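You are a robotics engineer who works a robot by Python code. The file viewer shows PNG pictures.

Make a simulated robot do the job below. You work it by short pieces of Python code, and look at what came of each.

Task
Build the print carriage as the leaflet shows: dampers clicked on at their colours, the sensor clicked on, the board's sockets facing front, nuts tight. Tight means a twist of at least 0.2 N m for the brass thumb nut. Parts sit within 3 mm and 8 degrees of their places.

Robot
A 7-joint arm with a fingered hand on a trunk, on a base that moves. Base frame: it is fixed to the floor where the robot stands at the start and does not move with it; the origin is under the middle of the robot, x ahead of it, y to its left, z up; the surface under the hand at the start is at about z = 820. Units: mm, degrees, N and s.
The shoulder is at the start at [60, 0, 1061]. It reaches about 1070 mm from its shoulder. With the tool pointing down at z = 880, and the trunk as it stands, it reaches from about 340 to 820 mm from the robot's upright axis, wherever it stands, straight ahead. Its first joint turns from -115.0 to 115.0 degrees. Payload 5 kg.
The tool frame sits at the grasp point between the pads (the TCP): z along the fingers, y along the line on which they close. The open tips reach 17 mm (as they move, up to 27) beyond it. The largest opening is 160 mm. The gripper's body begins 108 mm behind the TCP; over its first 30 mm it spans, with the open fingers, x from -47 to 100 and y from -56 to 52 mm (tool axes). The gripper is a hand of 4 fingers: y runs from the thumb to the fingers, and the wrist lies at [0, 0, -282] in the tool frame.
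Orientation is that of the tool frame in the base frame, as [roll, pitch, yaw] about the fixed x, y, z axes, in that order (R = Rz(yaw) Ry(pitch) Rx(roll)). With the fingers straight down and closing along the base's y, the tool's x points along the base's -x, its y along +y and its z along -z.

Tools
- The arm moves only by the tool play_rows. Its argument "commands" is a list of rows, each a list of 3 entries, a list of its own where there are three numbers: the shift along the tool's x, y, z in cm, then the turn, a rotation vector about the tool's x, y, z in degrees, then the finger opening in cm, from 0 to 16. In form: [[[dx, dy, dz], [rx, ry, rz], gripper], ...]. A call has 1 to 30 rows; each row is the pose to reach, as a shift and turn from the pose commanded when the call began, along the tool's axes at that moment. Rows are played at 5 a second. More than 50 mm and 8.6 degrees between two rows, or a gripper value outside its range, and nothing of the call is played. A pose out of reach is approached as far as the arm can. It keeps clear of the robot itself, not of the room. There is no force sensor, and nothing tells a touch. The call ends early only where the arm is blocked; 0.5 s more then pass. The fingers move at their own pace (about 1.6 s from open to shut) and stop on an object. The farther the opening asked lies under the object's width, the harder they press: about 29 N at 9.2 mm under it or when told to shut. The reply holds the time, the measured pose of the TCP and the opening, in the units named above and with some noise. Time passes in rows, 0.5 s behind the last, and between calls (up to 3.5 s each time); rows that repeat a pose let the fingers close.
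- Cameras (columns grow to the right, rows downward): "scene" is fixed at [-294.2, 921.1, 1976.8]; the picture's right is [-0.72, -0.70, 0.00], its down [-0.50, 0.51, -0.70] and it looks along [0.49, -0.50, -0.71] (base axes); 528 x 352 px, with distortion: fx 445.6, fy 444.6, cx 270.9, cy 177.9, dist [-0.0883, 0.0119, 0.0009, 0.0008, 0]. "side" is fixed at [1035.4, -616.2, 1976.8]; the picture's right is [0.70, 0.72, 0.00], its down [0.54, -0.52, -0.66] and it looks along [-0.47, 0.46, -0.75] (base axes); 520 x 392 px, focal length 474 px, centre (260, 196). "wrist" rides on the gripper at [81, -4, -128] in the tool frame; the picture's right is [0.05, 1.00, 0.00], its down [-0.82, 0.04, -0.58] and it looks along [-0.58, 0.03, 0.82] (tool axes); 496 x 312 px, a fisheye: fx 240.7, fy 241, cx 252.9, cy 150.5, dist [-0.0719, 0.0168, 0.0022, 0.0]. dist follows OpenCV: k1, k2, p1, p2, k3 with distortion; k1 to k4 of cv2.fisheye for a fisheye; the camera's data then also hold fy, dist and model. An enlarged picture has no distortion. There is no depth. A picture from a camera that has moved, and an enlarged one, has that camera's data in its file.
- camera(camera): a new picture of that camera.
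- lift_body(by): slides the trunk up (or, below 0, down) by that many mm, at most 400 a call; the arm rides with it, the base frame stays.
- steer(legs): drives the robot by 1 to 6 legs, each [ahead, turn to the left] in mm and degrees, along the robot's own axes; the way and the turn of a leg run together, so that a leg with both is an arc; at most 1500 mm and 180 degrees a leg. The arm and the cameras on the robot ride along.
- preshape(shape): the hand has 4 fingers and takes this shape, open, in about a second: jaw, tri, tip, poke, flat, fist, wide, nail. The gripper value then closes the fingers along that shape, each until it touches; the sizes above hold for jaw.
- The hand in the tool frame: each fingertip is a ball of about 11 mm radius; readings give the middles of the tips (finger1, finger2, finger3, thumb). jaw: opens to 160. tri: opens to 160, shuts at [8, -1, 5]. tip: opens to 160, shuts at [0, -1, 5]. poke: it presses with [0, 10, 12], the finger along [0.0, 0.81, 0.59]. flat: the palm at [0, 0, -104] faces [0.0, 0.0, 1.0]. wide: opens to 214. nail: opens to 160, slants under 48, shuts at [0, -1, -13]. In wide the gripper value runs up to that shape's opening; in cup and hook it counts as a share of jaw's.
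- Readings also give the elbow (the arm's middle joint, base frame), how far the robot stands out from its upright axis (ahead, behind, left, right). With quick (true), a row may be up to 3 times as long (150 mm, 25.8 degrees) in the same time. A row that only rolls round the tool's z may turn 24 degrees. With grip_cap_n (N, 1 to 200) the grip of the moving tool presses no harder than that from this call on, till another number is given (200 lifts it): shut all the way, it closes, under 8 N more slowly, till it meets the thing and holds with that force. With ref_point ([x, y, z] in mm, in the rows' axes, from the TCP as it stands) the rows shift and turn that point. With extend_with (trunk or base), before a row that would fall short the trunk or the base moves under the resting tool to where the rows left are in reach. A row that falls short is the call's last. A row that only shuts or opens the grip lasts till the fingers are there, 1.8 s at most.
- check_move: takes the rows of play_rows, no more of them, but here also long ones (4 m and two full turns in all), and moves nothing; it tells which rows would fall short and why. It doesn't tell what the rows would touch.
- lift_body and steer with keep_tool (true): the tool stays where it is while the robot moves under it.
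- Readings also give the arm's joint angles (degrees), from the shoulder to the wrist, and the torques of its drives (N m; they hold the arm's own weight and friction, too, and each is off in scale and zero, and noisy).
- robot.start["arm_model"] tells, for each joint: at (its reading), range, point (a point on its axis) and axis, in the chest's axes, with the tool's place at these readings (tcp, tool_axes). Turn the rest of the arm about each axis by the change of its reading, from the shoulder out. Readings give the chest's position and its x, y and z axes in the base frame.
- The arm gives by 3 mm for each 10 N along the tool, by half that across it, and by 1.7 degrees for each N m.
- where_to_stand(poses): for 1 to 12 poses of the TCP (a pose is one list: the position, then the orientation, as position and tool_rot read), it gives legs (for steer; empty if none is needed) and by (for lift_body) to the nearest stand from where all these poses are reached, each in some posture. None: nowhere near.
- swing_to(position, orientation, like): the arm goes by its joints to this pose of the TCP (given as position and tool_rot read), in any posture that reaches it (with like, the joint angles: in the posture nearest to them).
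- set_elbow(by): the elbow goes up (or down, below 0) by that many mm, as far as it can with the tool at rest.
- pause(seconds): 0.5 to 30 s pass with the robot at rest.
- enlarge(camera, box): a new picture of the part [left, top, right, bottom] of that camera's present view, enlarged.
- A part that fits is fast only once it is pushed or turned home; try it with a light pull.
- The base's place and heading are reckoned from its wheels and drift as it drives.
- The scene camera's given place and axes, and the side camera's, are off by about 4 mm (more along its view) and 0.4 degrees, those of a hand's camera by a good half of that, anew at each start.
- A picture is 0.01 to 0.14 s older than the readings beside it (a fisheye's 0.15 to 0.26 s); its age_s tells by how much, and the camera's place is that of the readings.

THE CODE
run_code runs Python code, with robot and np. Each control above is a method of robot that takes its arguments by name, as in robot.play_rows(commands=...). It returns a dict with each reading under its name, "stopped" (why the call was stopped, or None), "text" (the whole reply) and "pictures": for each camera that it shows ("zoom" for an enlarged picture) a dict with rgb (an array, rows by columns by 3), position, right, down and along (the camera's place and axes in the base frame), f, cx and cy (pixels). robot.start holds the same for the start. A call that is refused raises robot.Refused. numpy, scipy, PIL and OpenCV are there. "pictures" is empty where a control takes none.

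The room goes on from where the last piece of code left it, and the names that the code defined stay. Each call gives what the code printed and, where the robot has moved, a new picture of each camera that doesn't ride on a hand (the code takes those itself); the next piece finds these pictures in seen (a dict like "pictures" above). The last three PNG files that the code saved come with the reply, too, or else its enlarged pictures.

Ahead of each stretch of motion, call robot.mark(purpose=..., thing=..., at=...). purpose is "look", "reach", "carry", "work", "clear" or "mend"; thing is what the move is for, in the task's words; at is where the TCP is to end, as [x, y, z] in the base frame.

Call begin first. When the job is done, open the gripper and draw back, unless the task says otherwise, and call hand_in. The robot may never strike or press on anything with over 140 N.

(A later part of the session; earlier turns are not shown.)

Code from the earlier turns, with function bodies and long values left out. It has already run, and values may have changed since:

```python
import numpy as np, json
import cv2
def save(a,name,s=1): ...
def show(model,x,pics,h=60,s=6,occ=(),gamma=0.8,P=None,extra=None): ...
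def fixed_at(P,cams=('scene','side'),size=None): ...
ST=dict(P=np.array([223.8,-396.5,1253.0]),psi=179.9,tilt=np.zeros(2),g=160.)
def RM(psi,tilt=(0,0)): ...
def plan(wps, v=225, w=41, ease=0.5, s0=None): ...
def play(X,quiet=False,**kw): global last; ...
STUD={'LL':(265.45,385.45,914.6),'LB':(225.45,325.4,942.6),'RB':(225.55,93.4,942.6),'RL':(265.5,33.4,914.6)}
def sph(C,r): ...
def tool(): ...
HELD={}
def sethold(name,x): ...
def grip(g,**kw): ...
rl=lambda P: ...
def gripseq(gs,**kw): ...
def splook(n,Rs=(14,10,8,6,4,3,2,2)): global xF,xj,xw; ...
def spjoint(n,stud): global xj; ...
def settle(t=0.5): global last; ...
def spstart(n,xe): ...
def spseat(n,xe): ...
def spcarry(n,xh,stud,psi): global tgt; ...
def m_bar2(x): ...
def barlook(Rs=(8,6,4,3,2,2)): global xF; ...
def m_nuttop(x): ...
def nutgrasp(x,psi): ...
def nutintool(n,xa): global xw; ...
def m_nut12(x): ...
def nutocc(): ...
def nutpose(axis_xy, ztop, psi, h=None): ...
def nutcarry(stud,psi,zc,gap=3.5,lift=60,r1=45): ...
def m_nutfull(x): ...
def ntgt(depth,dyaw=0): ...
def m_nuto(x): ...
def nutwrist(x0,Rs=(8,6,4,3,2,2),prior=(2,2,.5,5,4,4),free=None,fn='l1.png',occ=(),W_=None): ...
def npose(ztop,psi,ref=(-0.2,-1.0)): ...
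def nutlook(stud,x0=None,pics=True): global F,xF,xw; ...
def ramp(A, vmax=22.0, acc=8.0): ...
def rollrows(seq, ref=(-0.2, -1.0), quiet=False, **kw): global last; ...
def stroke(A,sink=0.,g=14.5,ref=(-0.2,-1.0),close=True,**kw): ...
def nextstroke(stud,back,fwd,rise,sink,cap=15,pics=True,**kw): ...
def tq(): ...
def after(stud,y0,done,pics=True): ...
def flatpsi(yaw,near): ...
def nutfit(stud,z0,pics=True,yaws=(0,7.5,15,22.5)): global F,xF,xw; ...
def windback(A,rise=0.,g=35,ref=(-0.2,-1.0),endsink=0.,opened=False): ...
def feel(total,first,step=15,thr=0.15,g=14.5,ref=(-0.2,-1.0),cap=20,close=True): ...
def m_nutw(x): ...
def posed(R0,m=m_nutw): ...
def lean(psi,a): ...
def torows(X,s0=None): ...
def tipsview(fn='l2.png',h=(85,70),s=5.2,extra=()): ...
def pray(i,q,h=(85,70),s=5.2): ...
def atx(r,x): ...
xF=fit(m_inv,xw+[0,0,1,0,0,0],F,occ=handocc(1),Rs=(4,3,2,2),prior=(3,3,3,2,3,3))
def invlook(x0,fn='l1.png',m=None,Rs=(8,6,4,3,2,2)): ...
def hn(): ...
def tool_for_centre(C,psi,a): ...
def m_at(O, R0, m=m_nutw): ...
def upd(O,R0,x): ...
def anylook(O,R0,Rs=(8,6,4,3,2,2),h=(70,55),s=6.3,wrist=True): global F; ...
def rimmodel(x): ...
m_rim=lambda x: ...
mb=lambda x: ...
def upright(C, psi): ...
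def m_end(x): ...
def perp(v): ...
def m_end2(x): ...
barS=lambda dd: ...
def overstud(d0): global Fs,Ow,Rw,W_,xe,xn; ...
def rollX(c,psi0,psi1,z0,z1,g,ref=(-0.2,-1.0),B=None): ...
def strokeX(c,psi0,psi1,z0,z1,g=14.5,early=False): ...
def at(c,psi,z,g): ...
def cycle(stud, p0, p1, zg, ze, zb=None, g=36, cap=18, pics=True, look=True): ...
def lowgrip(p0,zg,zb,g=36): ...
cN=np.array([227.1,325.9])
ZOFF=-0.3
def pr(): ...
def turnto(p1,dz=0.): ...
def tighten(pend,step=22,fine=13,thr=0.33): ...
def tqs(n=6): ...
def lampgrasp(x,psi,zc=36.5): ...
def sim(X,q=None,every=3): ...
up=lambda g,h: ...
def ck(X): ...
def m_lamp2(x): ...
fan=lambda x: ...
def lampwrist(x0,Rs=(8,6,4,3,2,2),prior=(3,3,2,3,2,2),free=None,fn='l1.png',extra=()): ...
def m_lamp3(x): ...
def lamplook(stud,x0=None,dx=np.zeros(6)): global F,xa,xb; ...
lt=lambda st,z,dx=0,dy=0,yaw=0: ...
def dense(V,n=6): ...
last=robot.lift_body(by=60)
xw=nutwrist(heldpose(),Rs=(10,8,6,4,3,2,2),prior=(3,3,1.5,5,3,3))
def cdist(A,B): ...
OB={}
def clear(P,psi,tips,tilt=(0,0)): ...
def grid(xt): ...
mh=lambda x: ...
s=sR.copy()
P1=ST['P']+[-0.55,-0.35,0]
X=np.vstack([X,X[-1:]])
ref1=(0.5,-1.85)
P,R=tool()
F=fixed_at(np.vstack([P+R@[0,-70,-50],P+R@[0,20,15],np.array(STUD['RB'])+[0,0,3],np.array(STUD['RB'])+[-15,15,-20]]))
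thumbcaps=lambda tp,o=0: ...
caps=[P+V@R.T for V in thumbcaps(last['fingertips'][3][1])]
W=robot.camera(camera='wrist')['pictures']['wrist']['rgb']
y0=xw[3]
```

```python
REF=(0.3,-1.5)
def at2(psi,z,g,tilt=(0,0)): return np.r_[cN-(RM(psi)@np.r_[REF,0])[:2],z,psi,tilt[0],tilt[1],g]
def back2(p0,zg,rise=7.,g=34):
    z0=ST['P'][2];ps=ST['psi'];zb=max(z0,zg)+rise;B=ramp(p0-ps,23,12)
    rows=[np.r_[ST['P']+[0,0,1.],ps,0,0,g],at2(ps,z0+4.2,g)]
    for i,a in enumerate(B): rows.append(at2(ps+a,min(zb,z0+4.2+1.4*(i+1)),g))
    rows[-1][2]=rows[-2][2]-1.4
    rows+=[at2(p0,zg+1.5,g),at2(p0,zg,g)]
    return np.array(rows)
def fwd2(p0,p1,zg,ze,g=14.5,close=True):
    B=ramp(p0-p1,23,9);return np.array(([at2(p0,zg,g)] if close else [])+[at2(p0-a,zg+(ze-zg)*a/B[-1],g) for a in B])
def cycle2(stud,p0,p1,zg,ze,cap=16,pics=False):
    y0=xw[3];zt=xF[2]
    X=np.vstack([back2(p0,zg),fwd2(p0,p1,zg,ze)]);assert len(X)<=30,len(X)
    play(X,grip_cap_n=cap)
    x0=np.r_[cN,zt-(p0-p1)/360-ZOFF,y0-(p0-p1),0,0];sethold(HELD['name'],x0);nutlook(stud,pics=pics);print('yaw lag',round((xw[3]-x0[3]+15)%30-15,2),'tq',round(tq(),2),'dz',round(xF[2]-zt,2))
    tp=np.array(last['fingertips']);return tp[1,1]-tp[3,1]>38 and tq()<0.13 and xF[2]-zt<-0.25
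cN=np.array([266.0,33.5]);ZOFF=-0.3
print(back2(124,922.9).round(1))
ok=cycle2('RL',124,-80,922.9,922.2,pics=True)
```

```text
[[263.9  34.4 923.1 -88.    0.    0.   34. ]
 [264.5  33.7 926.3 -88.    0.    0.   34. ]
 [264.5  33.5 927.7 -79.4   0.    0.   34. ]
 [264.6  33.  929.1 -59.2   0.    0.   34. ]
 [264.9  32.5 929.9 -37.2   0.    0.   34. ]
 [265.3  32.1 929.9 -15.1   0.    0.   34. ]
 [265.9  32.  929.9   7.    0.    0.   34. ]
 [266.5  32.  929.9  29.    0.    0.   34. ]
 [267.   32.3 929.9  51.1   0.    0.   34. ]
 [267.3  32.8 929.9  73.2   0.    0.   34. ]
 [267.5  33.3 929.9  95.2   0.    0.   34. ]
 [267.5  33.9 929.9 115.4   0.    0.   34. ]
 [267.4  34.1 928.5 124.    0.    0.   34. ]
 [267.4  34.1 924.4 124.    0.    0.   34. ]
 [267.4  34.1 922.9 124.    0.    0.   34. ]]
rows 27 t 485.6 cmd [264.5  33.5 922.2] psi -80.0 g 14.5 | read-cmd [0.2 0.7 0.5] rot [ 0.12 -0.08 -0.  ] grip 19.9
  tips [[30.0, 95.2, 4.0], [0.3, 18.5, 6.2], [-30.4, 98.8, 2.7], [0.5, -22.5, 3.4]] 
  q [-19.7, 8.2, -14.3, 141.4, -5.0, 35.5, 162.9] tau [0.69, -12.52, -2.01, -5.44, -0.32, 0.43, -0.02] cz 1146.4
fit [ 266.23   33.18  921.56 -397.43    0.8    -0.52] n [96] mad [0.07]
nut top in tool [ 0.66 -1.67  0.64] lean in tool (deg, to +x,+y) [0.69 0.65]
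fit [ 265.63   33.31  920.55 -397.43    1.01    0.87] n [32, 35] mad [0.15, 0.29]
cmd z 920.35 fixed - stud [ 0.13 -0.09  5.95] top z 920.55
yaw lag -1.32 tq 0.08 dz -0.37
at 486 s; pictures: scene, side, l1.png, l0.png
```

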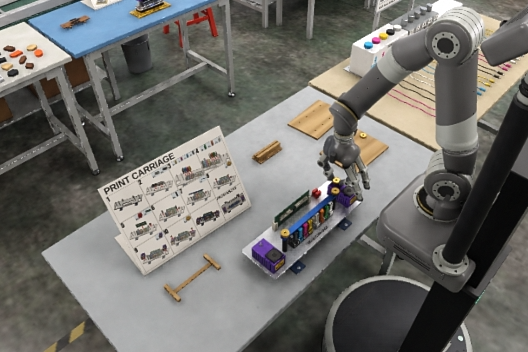

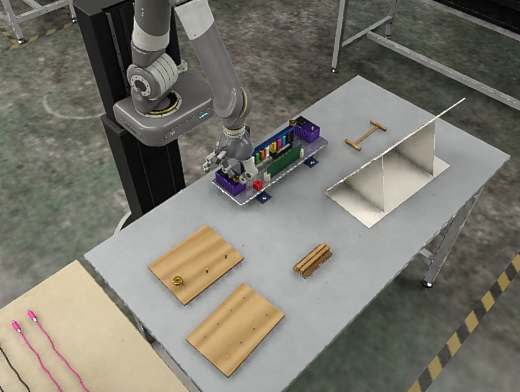

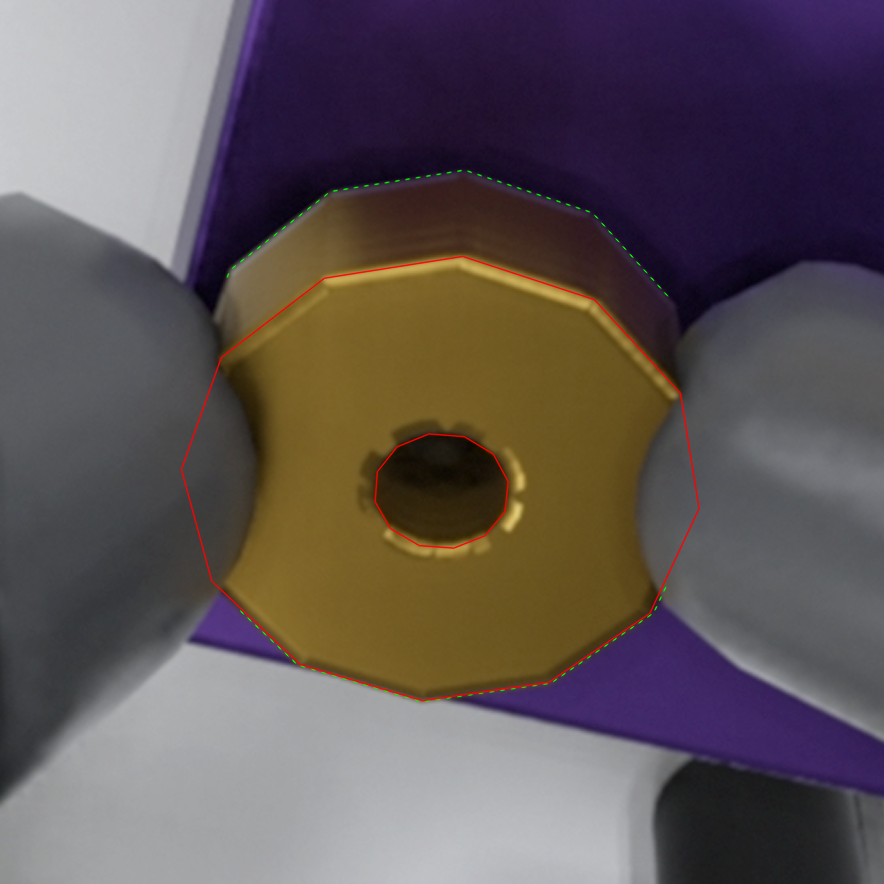

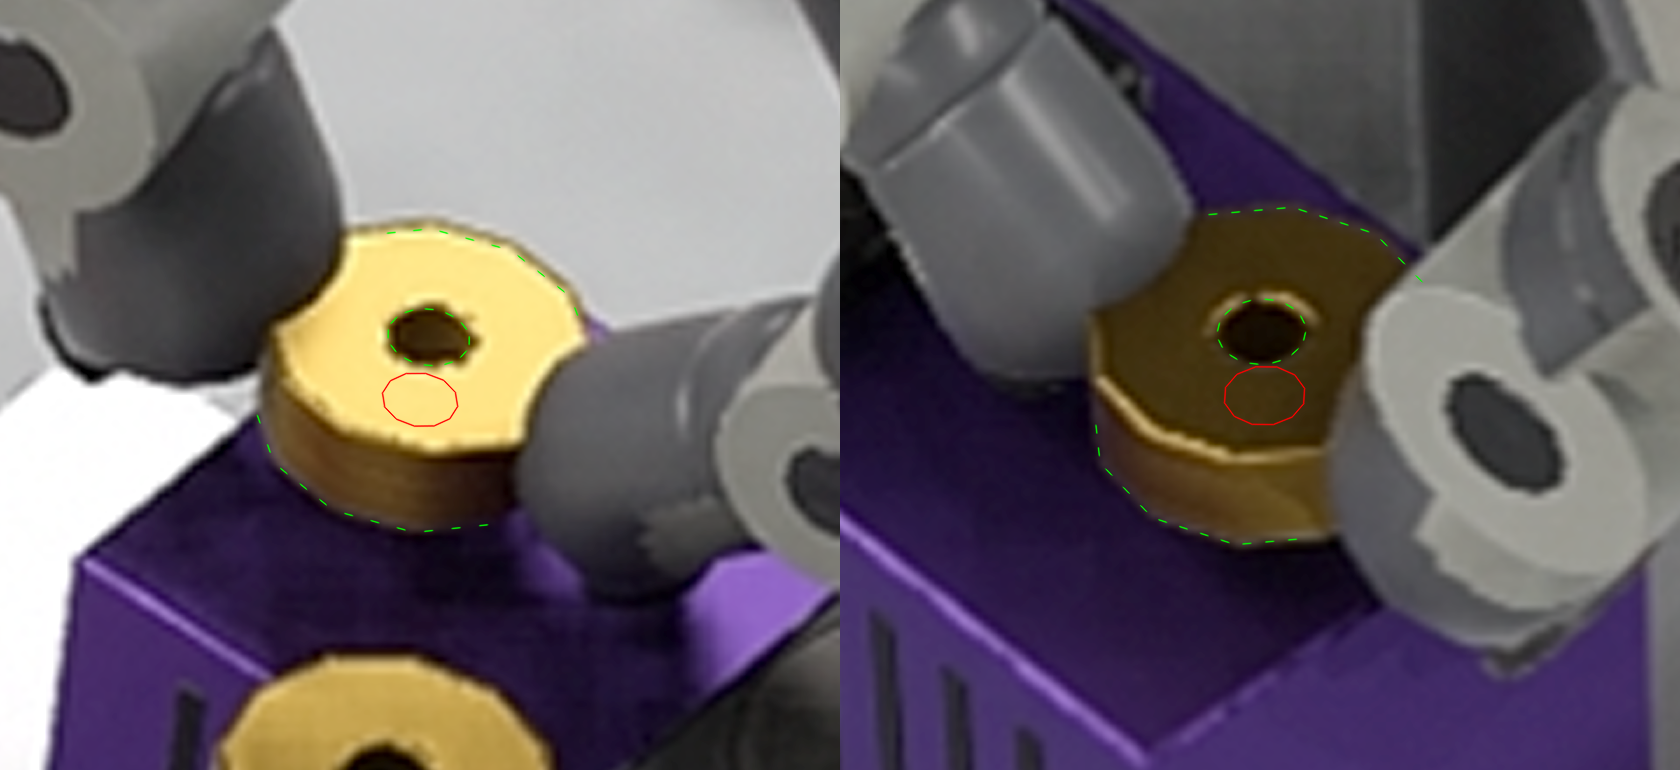

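```python
ZOFF=-0.7
for i in range(4):
    ok=cycle2('RL',124,-80,922.6,922.0,pics=(i==3))
    if not ok: break
```

```text
rows 27 t 492.2 cmd [264.5  33.5 922. ] psi -80.0 g 14.5 | read-cmd [0.9 3.4 0.9] rot [ 0.23 -0.16 -0.1 ] grip 22.4
  tips [[29.5, 94.3, 4.2], [0.0, 18.8, 4.9], [-29.9, 94.2, 4.2], [0.5, -22.5, 3.4]] 
  q [-24.5, 8.5, -19.4, 141.5, -3.0, 35.3, 161.2] tau [1.22, -11.26, -2.94, -4.89, -0.51, 0.53, -0.07] cz 1146.4
fit [ 266.12   32.47  921.03 -597.46    1.28    1.82] n [94] mad [0.67]
nut top in tool [ 1.33 -1.44  0.97] lean in tool (deg, to +x,+y) [ 1.58 -1.57]
fit [ 265.65   33.35  919.94 -596.6     1.61    0.23] n [34, 37] mad [0.24, 0.39]
cmd z 919.98 fixed - stud [ 0.15 -0.05  5.34] top z 919.94
yaw lag 3.97 tq 0.03 dz -0.6
rows 27 t 498.9 cmd [264.5  33.5 922. ] psi -80.0 g 14.5 | read-cmd [0.3 2.  0.9] rot [ 0.   0.  -0.3] grip 20.6
  tips [[30.6, 95.6, 4.1], [0.6, 18.9, 5.5], [-29.9, 94.2, 4.2], [0.5, -22.5, 3.4]] 
  q [-28.3, 8.8, -23.2, 141.4, -2.2, 35.6, 160.6] tau [1.24, -11.37, -2.74, -5.81, -0.53, 0.37, -0.16] cz 1146.4
fit [ 266.77   32.71  920.65 -796.73    0.55    0.42] n [97] mad [0.05]
nut top in tool [ 1.21 -2.12  1.35] lean in tool (deg, to +x,+y) [ 0.62 -0.32]
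fit [ 265.65   33.37  919.31 -796.71    0.78    0.46] n [33, 38] mad [0.14, 0.3]
cmd z 919.37 fixed - stud [ 0.15 -0.03  4.71] top z 919.31
yaw lag 4.73 tq -0.06 dz -0.64
rows 27 t 505.7 cmd [264.5  33.5 922. ] psi -80.0 g 14.5 | read-cmd [1.1 0.2 0.5] rot [ 0.02 -0.1  -0.5 ] grip 21.3
  tips [[29.9, 94.6, 4.9], [-0.4, 18.7, 4.7], [-29.9, 94.2, 4.2], [0.5, -22.5, 3.4]] 
  q [-31.3, 9.0, -26.3, 141.4, -1.3, 35.6, 159.8] tau [0.81, -11.96, -2.59, -6.35, -0.43, 0.25, -0.05] cz 1146.4
fit [ 265.79   31.07  923.86 -997.46   -0.78  -10.95] n [94] mad [0.42]
nut top in tool [ 2.66 -0.87 -1.86] lean in tool (deg, to +x,+y) [-2.65 10.58]
fit [ 265.97   32.99  927.67 -997.15   -0.08    0.09] n [17, 30] mad [0.56, 0.41]
cmd z 918.74 fixed - stud [ 0.47 -0.41 13.07] top z 927.67
yaw lag 3.28 tq 0.05 dz 8.37
at 506 s; pictures: scene, side, 1155_zoom.png, 1156_zoom.png, 1157_zoom.png
```

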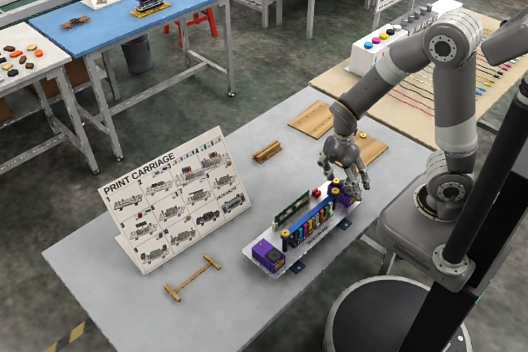

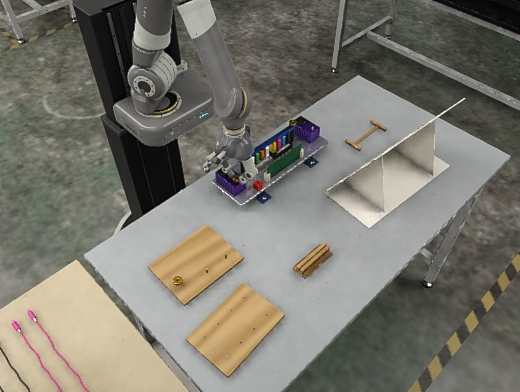

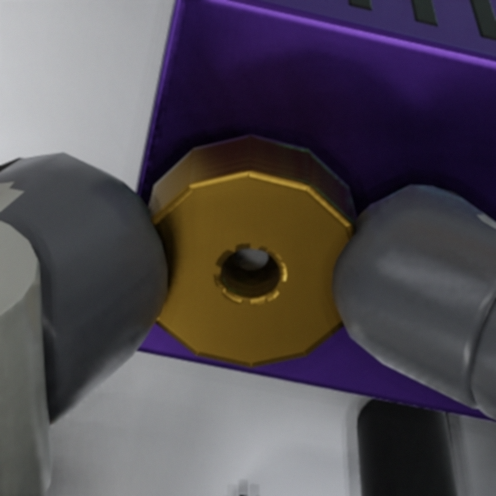

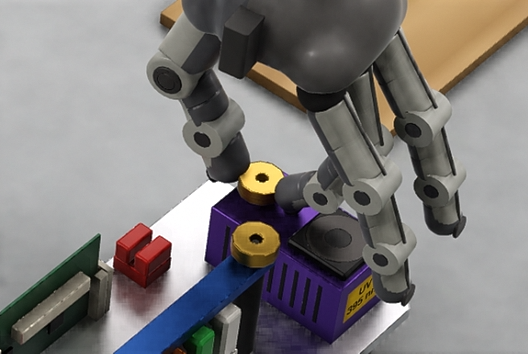

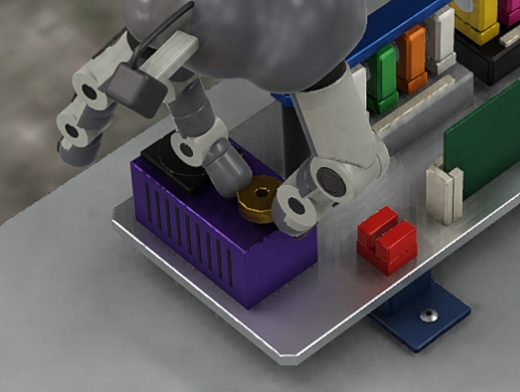

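```python
OFFN=s[:2]-np.array([266.3,32.8]);ZOFF=-1.2
nutfit('RL',918.75)
```

```text
fit [266.23  33.04 919.73  -2.37  -0.     0.13] n [98] mad [0.07]
nut top in tool [ 0.79 -1.65  2.27] lean in tool (deg, to +x,+y) [ 0.02 -0.13]
fit [265.72  33.31 918.86  -2.41   1.21   0.44] n [34, 38] mad [0.09, 0.31]
yaw mod 30 27.6 fixed - stud [ 0.22 -0.09  4.26] top z 918.86
at 506 s; pictures: l1.png, l0.png
```

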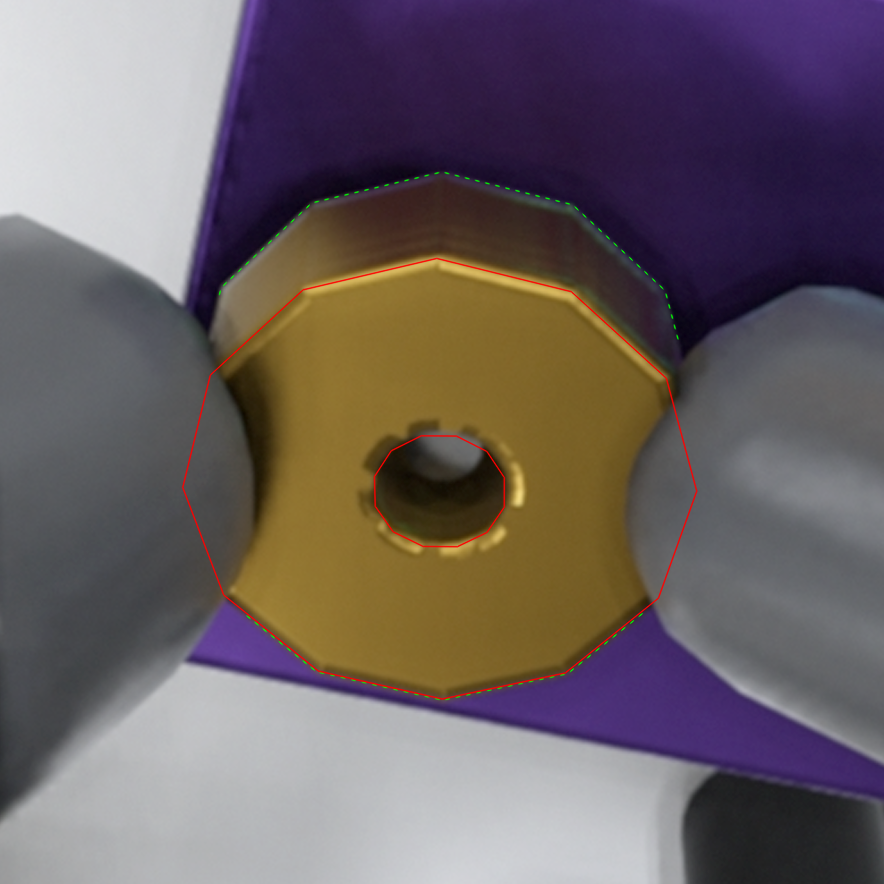

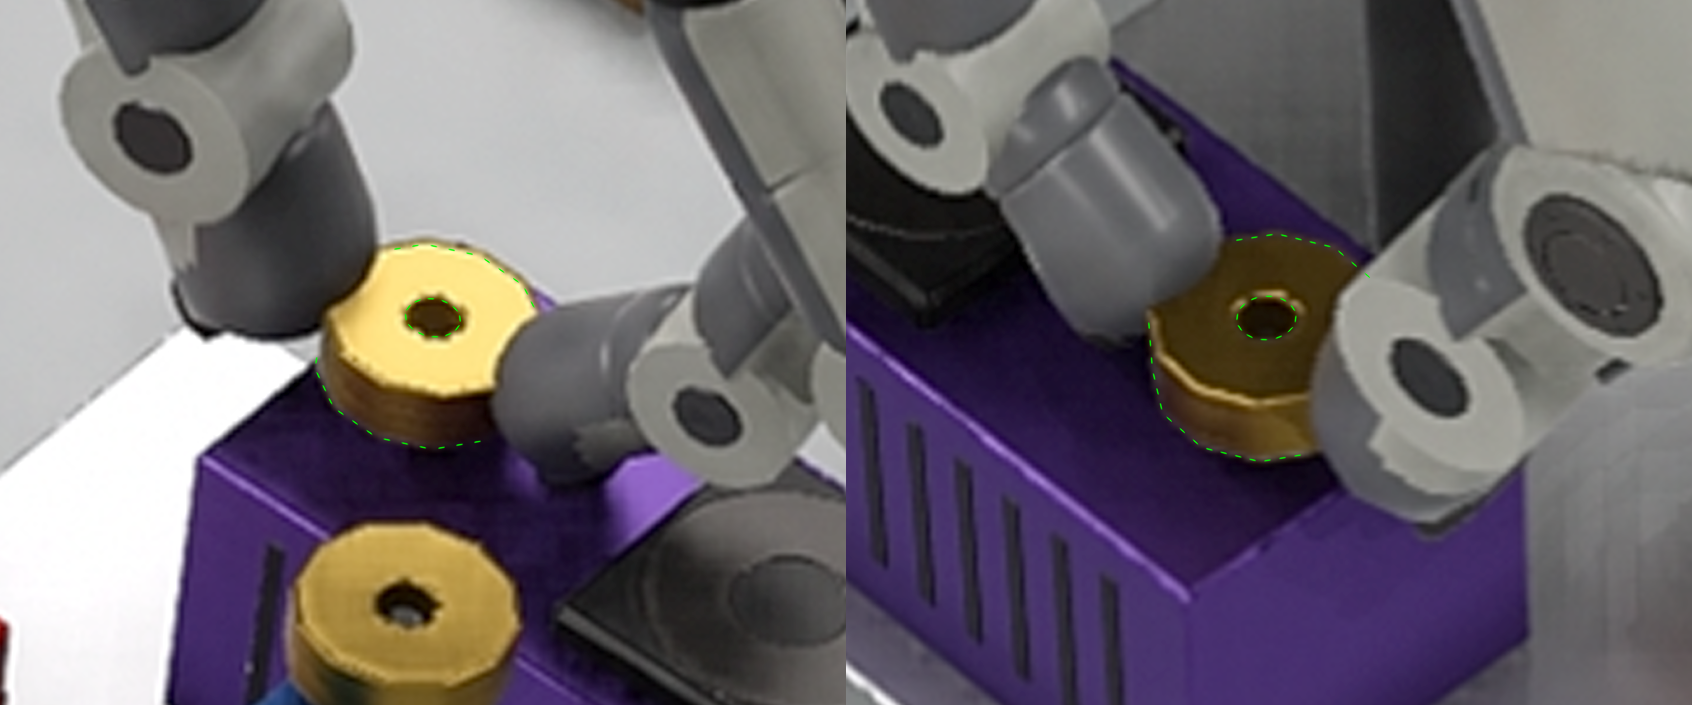

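```python
def cycle2(stud,p0,p1,zg,ze,cap=16,pics=False):
    y0=xw[3];zt=xF[2]
    X=np.vstack([back2(p0,zg),fwd2(p0,p1,zg,ze)]);assert len(X)<=30,len(X)
    play(X,grip_cap_n=cap,quiet=True);pr()
    nutfit(stud,zt-(p0-p1)/360,pics=pics);print('yaw lag',round((xw[3]-(y0-(p0-p1))+15)%30-15,2),'tq',round(tq(),2),'dz',round(xF[2]-zt,2))
    tp=np.array(last['fingertips']);return tp[1,1]-tp[3,1]>38 and tq()<0.13 and xF[2]-zt<-0.15
cN=np.array([266.1,33.3]);OFFN=s[:2]-cN;ZOFF=-0.8
ok=cycle2('RL',124,-80,922.3,921.8)
if ok: ok=cycle2('RL',124,-20,922.1,921.7,pics=True)
```

```text
psi -80 tq 0.01 tau5,6 [-0.62, 0.64] [0.1, 18.8, 6.2] [0.5, -22.5, 3.4] d [0.8 0.7 0.3]
fit [266.47  32.39 919.58  -2.33   0.04   0.06] n [98] mad [0.05]
nut top in tool [ 1.26 -1.71  2.22] lean in tool (deg, to +x,+y) [ 0.05 -0.05]
fit [265.67  33.29 918.26  -2.18   0.73   1.26] n [35, 36] mad [0.17, 0.26]
yaw mod 30 27.7 fixed - stud [ 0.17 -0.11  3.66] top z 918.26
yaw lag -5.96 tq 0.01 dz -0.6
psi -20 tq 0.07 tau5,6 [-0.59, -0.33] [-0.1, 18.0, 6.2] [-0.1, -23.6, 4.3] d [-1.4  3.4  0.3]
fit [267.82  33.27 919.24  11.14   0.05   0.24] n [99] mad [0.04]
nut top in tool [ 1.93 -2.06  2.46] lean in tool (deg, to +x,+y) [ 0.24 -0.04]
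fit [265.74  33.33 917.94  11.11   0.07   2.93] n [34, 40] mad [0.26, 0.31]
yaw mod 30 11.1 fixed - stud [ 0.24 -0.07  3.34] top z 917.94
yaw lag 7.48 tq 0.07 dz -0.32
at 519 s; pictures: scene, side, l1.png, l0.png
```

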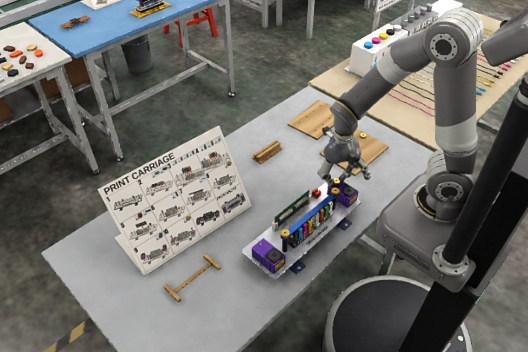

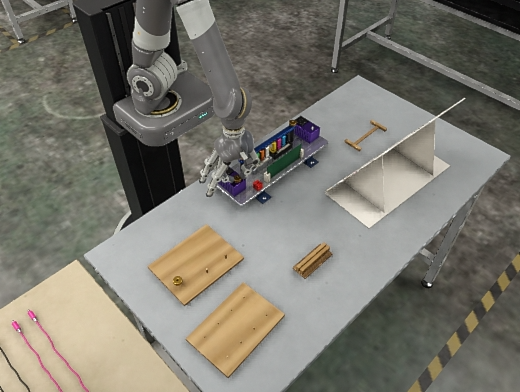

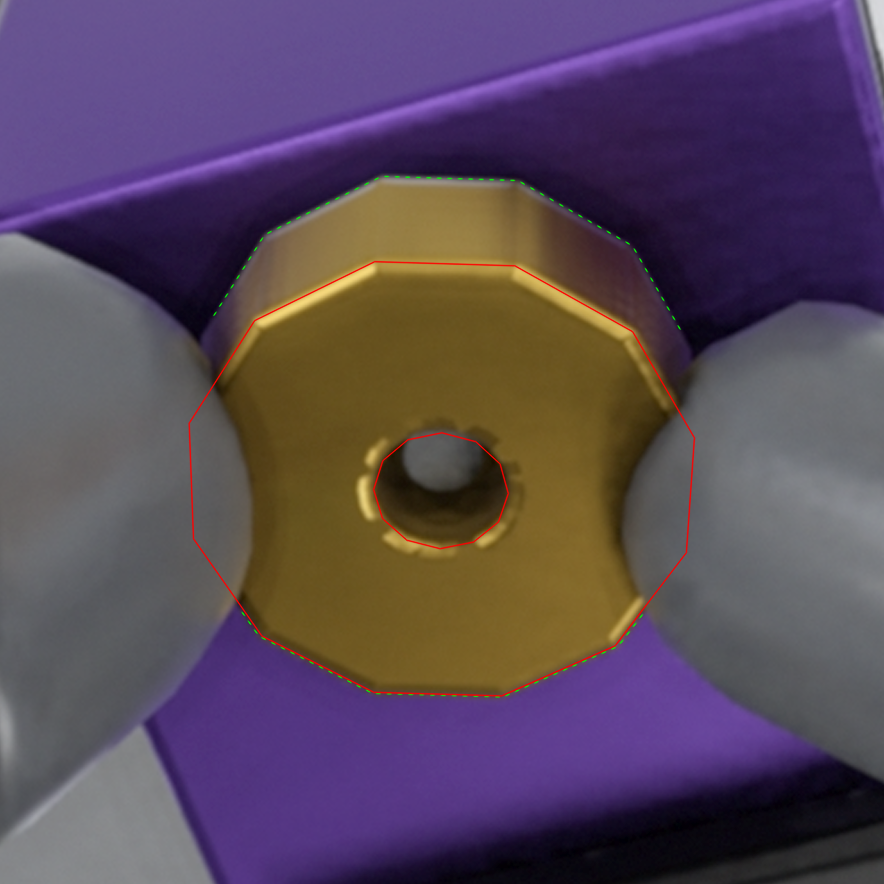

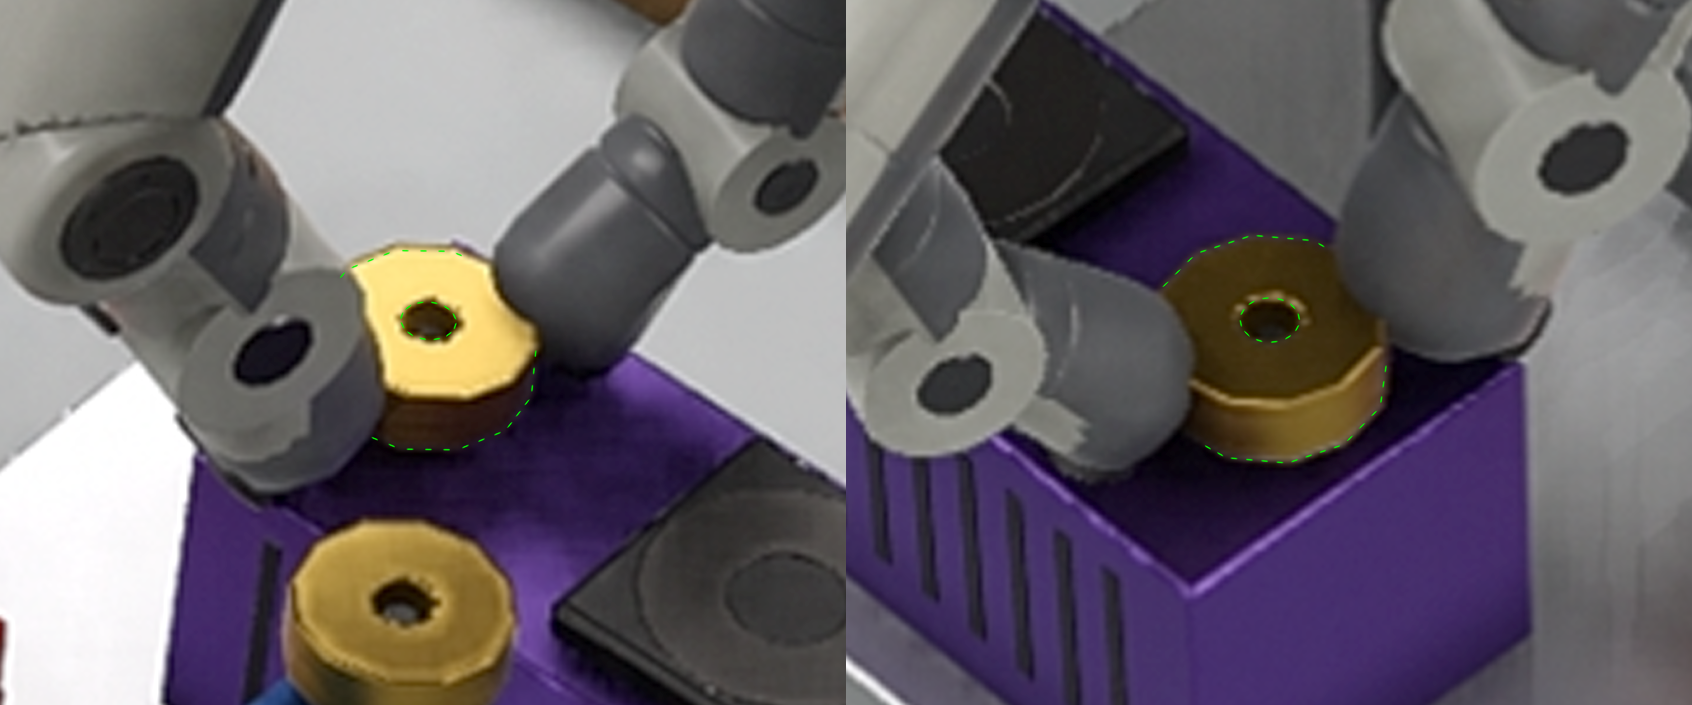

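```python
def turn2(p1,dz=0.,**kw):
    play(fwd2(ST['psi'],p1,ST['P'][2],ST['P'][2]+dz,close=False),quiet=True,**kw);e=pr();tp=np.array(last['fingertips'])
    return np.hypot(*e[:2])<4.2 and tp[1,1]-tp[3,1]>38
ok=turn2(-80,-0.1)
nutfit('RL',917.75,pics=True)
```

```text
psi -80 tq -0.03 tau5,6 [-0.46, 0.18] [-0.1, 18.0, 6.2] [0.2, -23.1, 4.2] d [0.3 1.2 0.6]
fit [266.89  32.77 918.75  13.74   0.08   0.1 ] n [96] mad [0.06]
nut top in tool [ 0.95 -2.19  2.85] lean in tool (deg, to +x,+y) [ 0.09 -0.08]
fit [265.65  33.28 917.73  13.66   0.27   0.34] n [34, 34] mad [0.12, 0.3]
yaw mod 30 13.7 fixed - stud [ 0.15 -0.12  3.13] top z 917.73
at 520 s; pictures: scene, side, l1.png, l0.png
```

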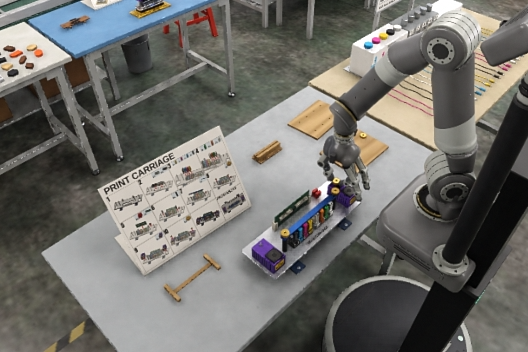

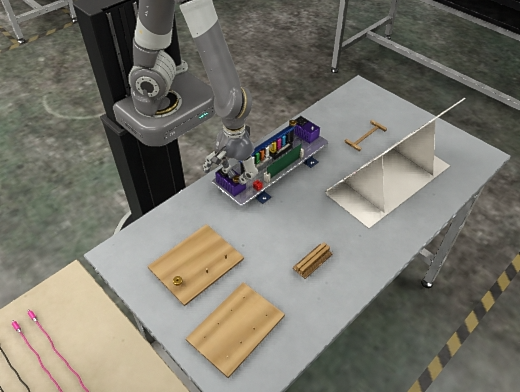

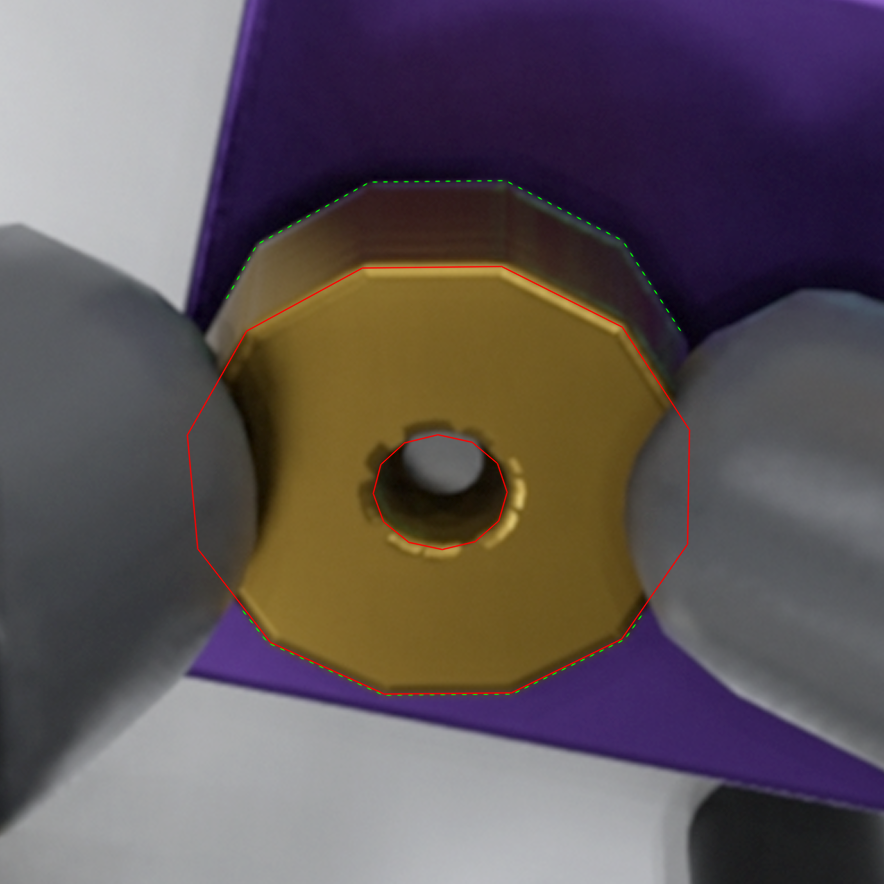

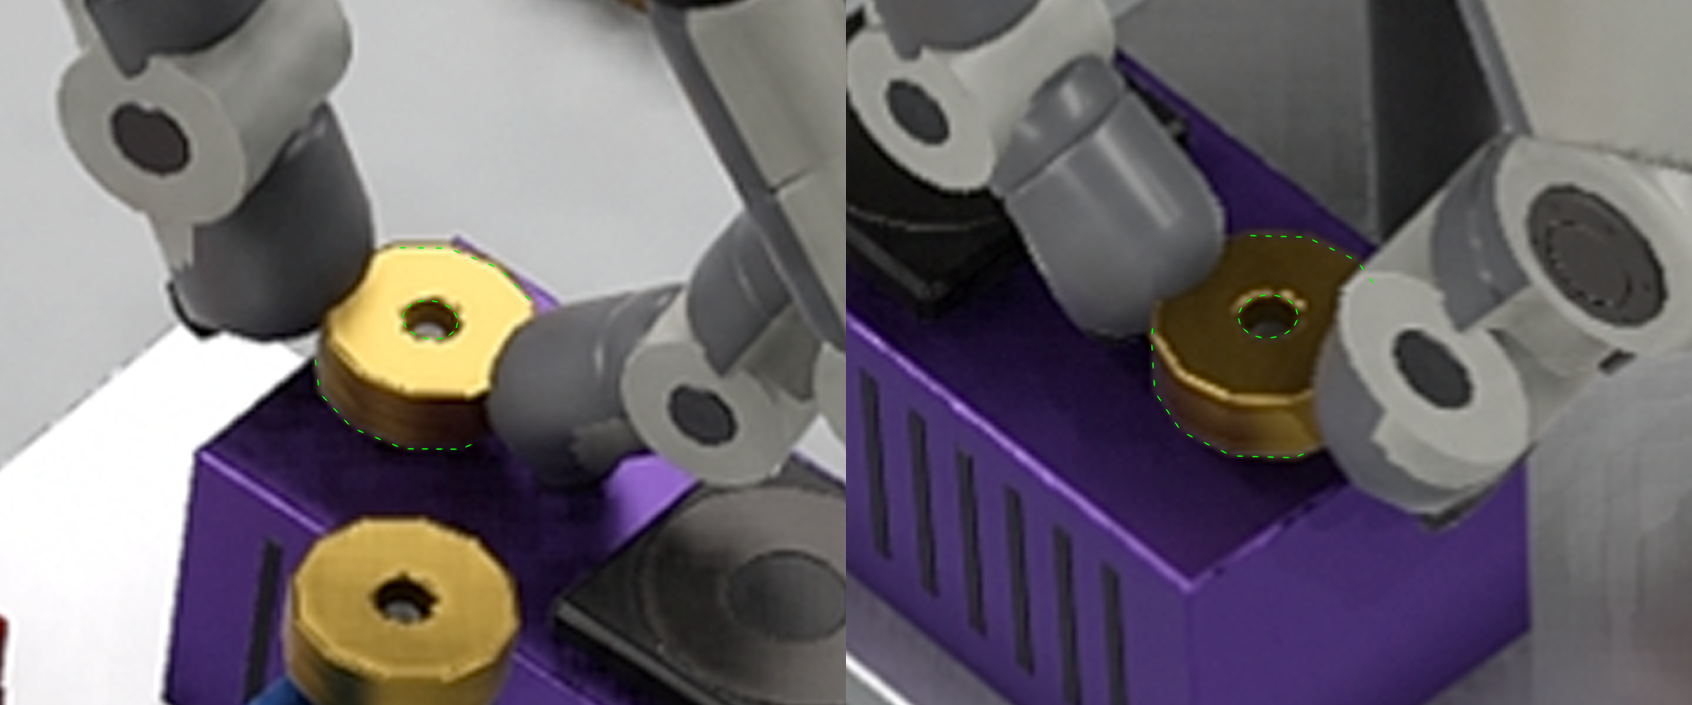

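```python
X=np.vstack([back2(124,921.7),fwd2(124,44,921.7,921.2)]);play(X,grip_cap_n=21,quiet=True);pr()
def tighten2(pend,step=24,fine=14,thr=0.35):
    ok=True
    while ok and tq()<thr and ST['psi']>pend+1:
        ok=turn2(max(pend,ST['psi']-(step if tq()<0.13 else fine)),-0.05)
    return ok
ok=tighten2(-80);print(ok)
nutfit('RL',917.4,pics=True)
```

```text
psi 44 tq 0.07 tau5,6 [-0.29, -0.78] [0.4, 20.1, 6.2] [0.0, -22.0, 4.7] d [-1.5  0.7  1.7]
psi 20 tq 0.14 tau5,6 [-0.41, -1.02] [0.4, 20.1, 6.2] [0.0, -22.0, 4.7] d [-2.4  2.6  0.7]
psi 6 tq 0.07 tau5,6 [-0.44, -1.68] [0.7, 17.9, 5.8] [0.0, -22.0, 4.7] d [-4.1  1.6  1. ]
False
fit [268.82  33.42 923.17  -4.82   0.09  -0.04] n [51] mad [0.18]
nut top in tool [ 3.01 -1.34 -2.07] lean in tool (deg, to +x,+y) [-0.05  0.08]
fit [265.94  33.17 917.54  -4.44   0.09  -0.25] n [19, 23] mad [0.39, 0.13]
yaw mod 30 25.2 fixed - stud [ 0.44 -0.23  2.94] top z 917.54
at 528 s; pictures: scene, side, l1.png, l0.png
```

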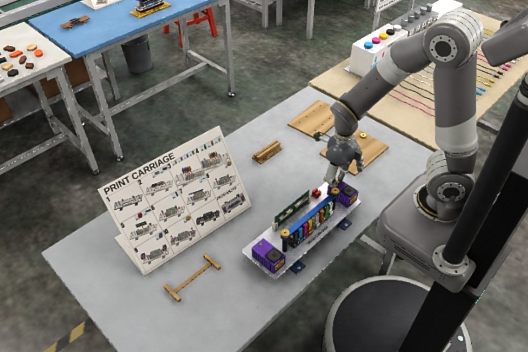

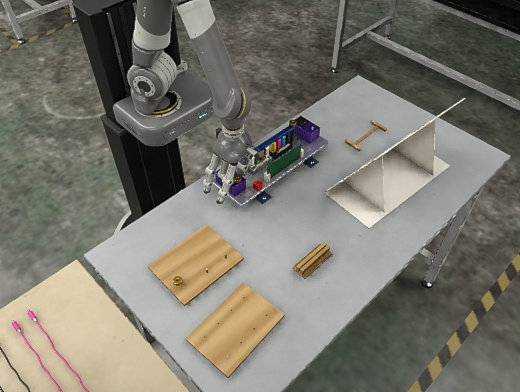

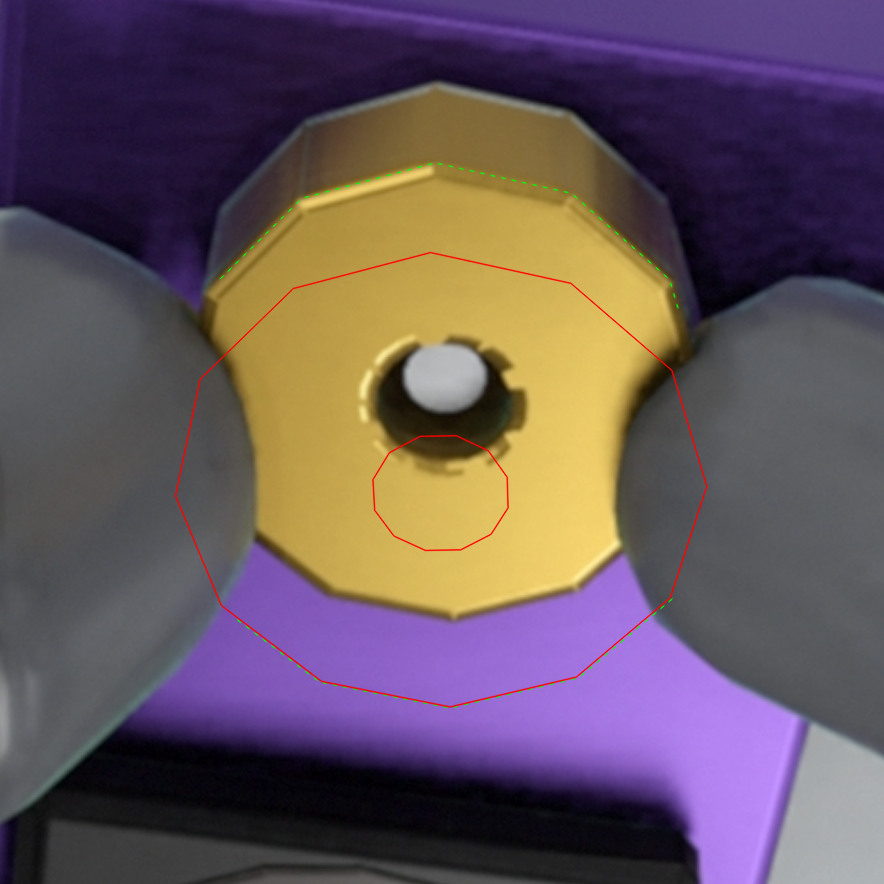

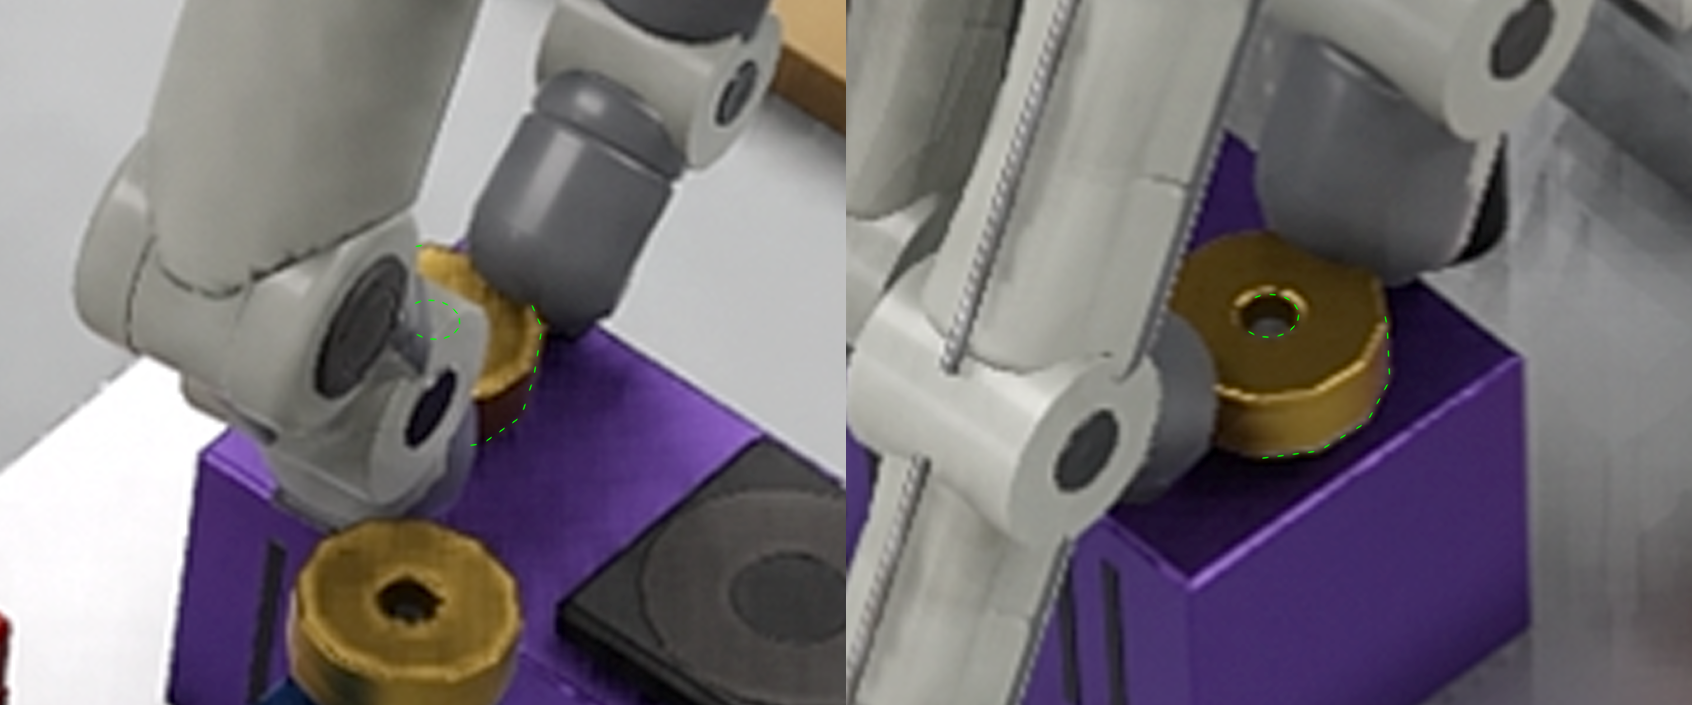

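```python
grip(34)
OFFN=s[:2]-cN;ZOFF=-0.5
nutfit('RL',917.5,pics=True)
```

```text
rows 1 t 529.3 cmd [266.   31.8 921.1] psi 6.0 g 34.0 | read-cmd [-0.9 -0.7  0.9] rot [ 0.09  0.11 -0.  ] grip 34.8
  tips [[29.8, 120.6, -11.0], [0.9, 27.6, 6.6], [-30.3, 124.3, -13.5], [0.2, -30.0, 3.9]] 
  q [-30.7, 9.0, -26.2, 141.3, -1.1, 35.8, 72.6] tau [0.15, -12.5, -1.27, -6.88, -0.08, -0.06, -0.13] cz 1146.7
fit [266.77  35.16 916.39  -3.8    0.02  -0.22] n [154] mad [0.17]
nut top in tool [ 1.16 -3.28  4.71] lean in tool (deg, to +x,+y) [-0.22 -0.  ]
fit [265.91  33.22 917.74  -3.81   2.42   1.72] n [32, 45] mad [0.28, 0.22]
yaw mod 30 26.2 fixed - stud [ 0.41 -0.18  3.14] top z 917.74
at 529 s; pictures: scene, side, l1.png, l0.png
```

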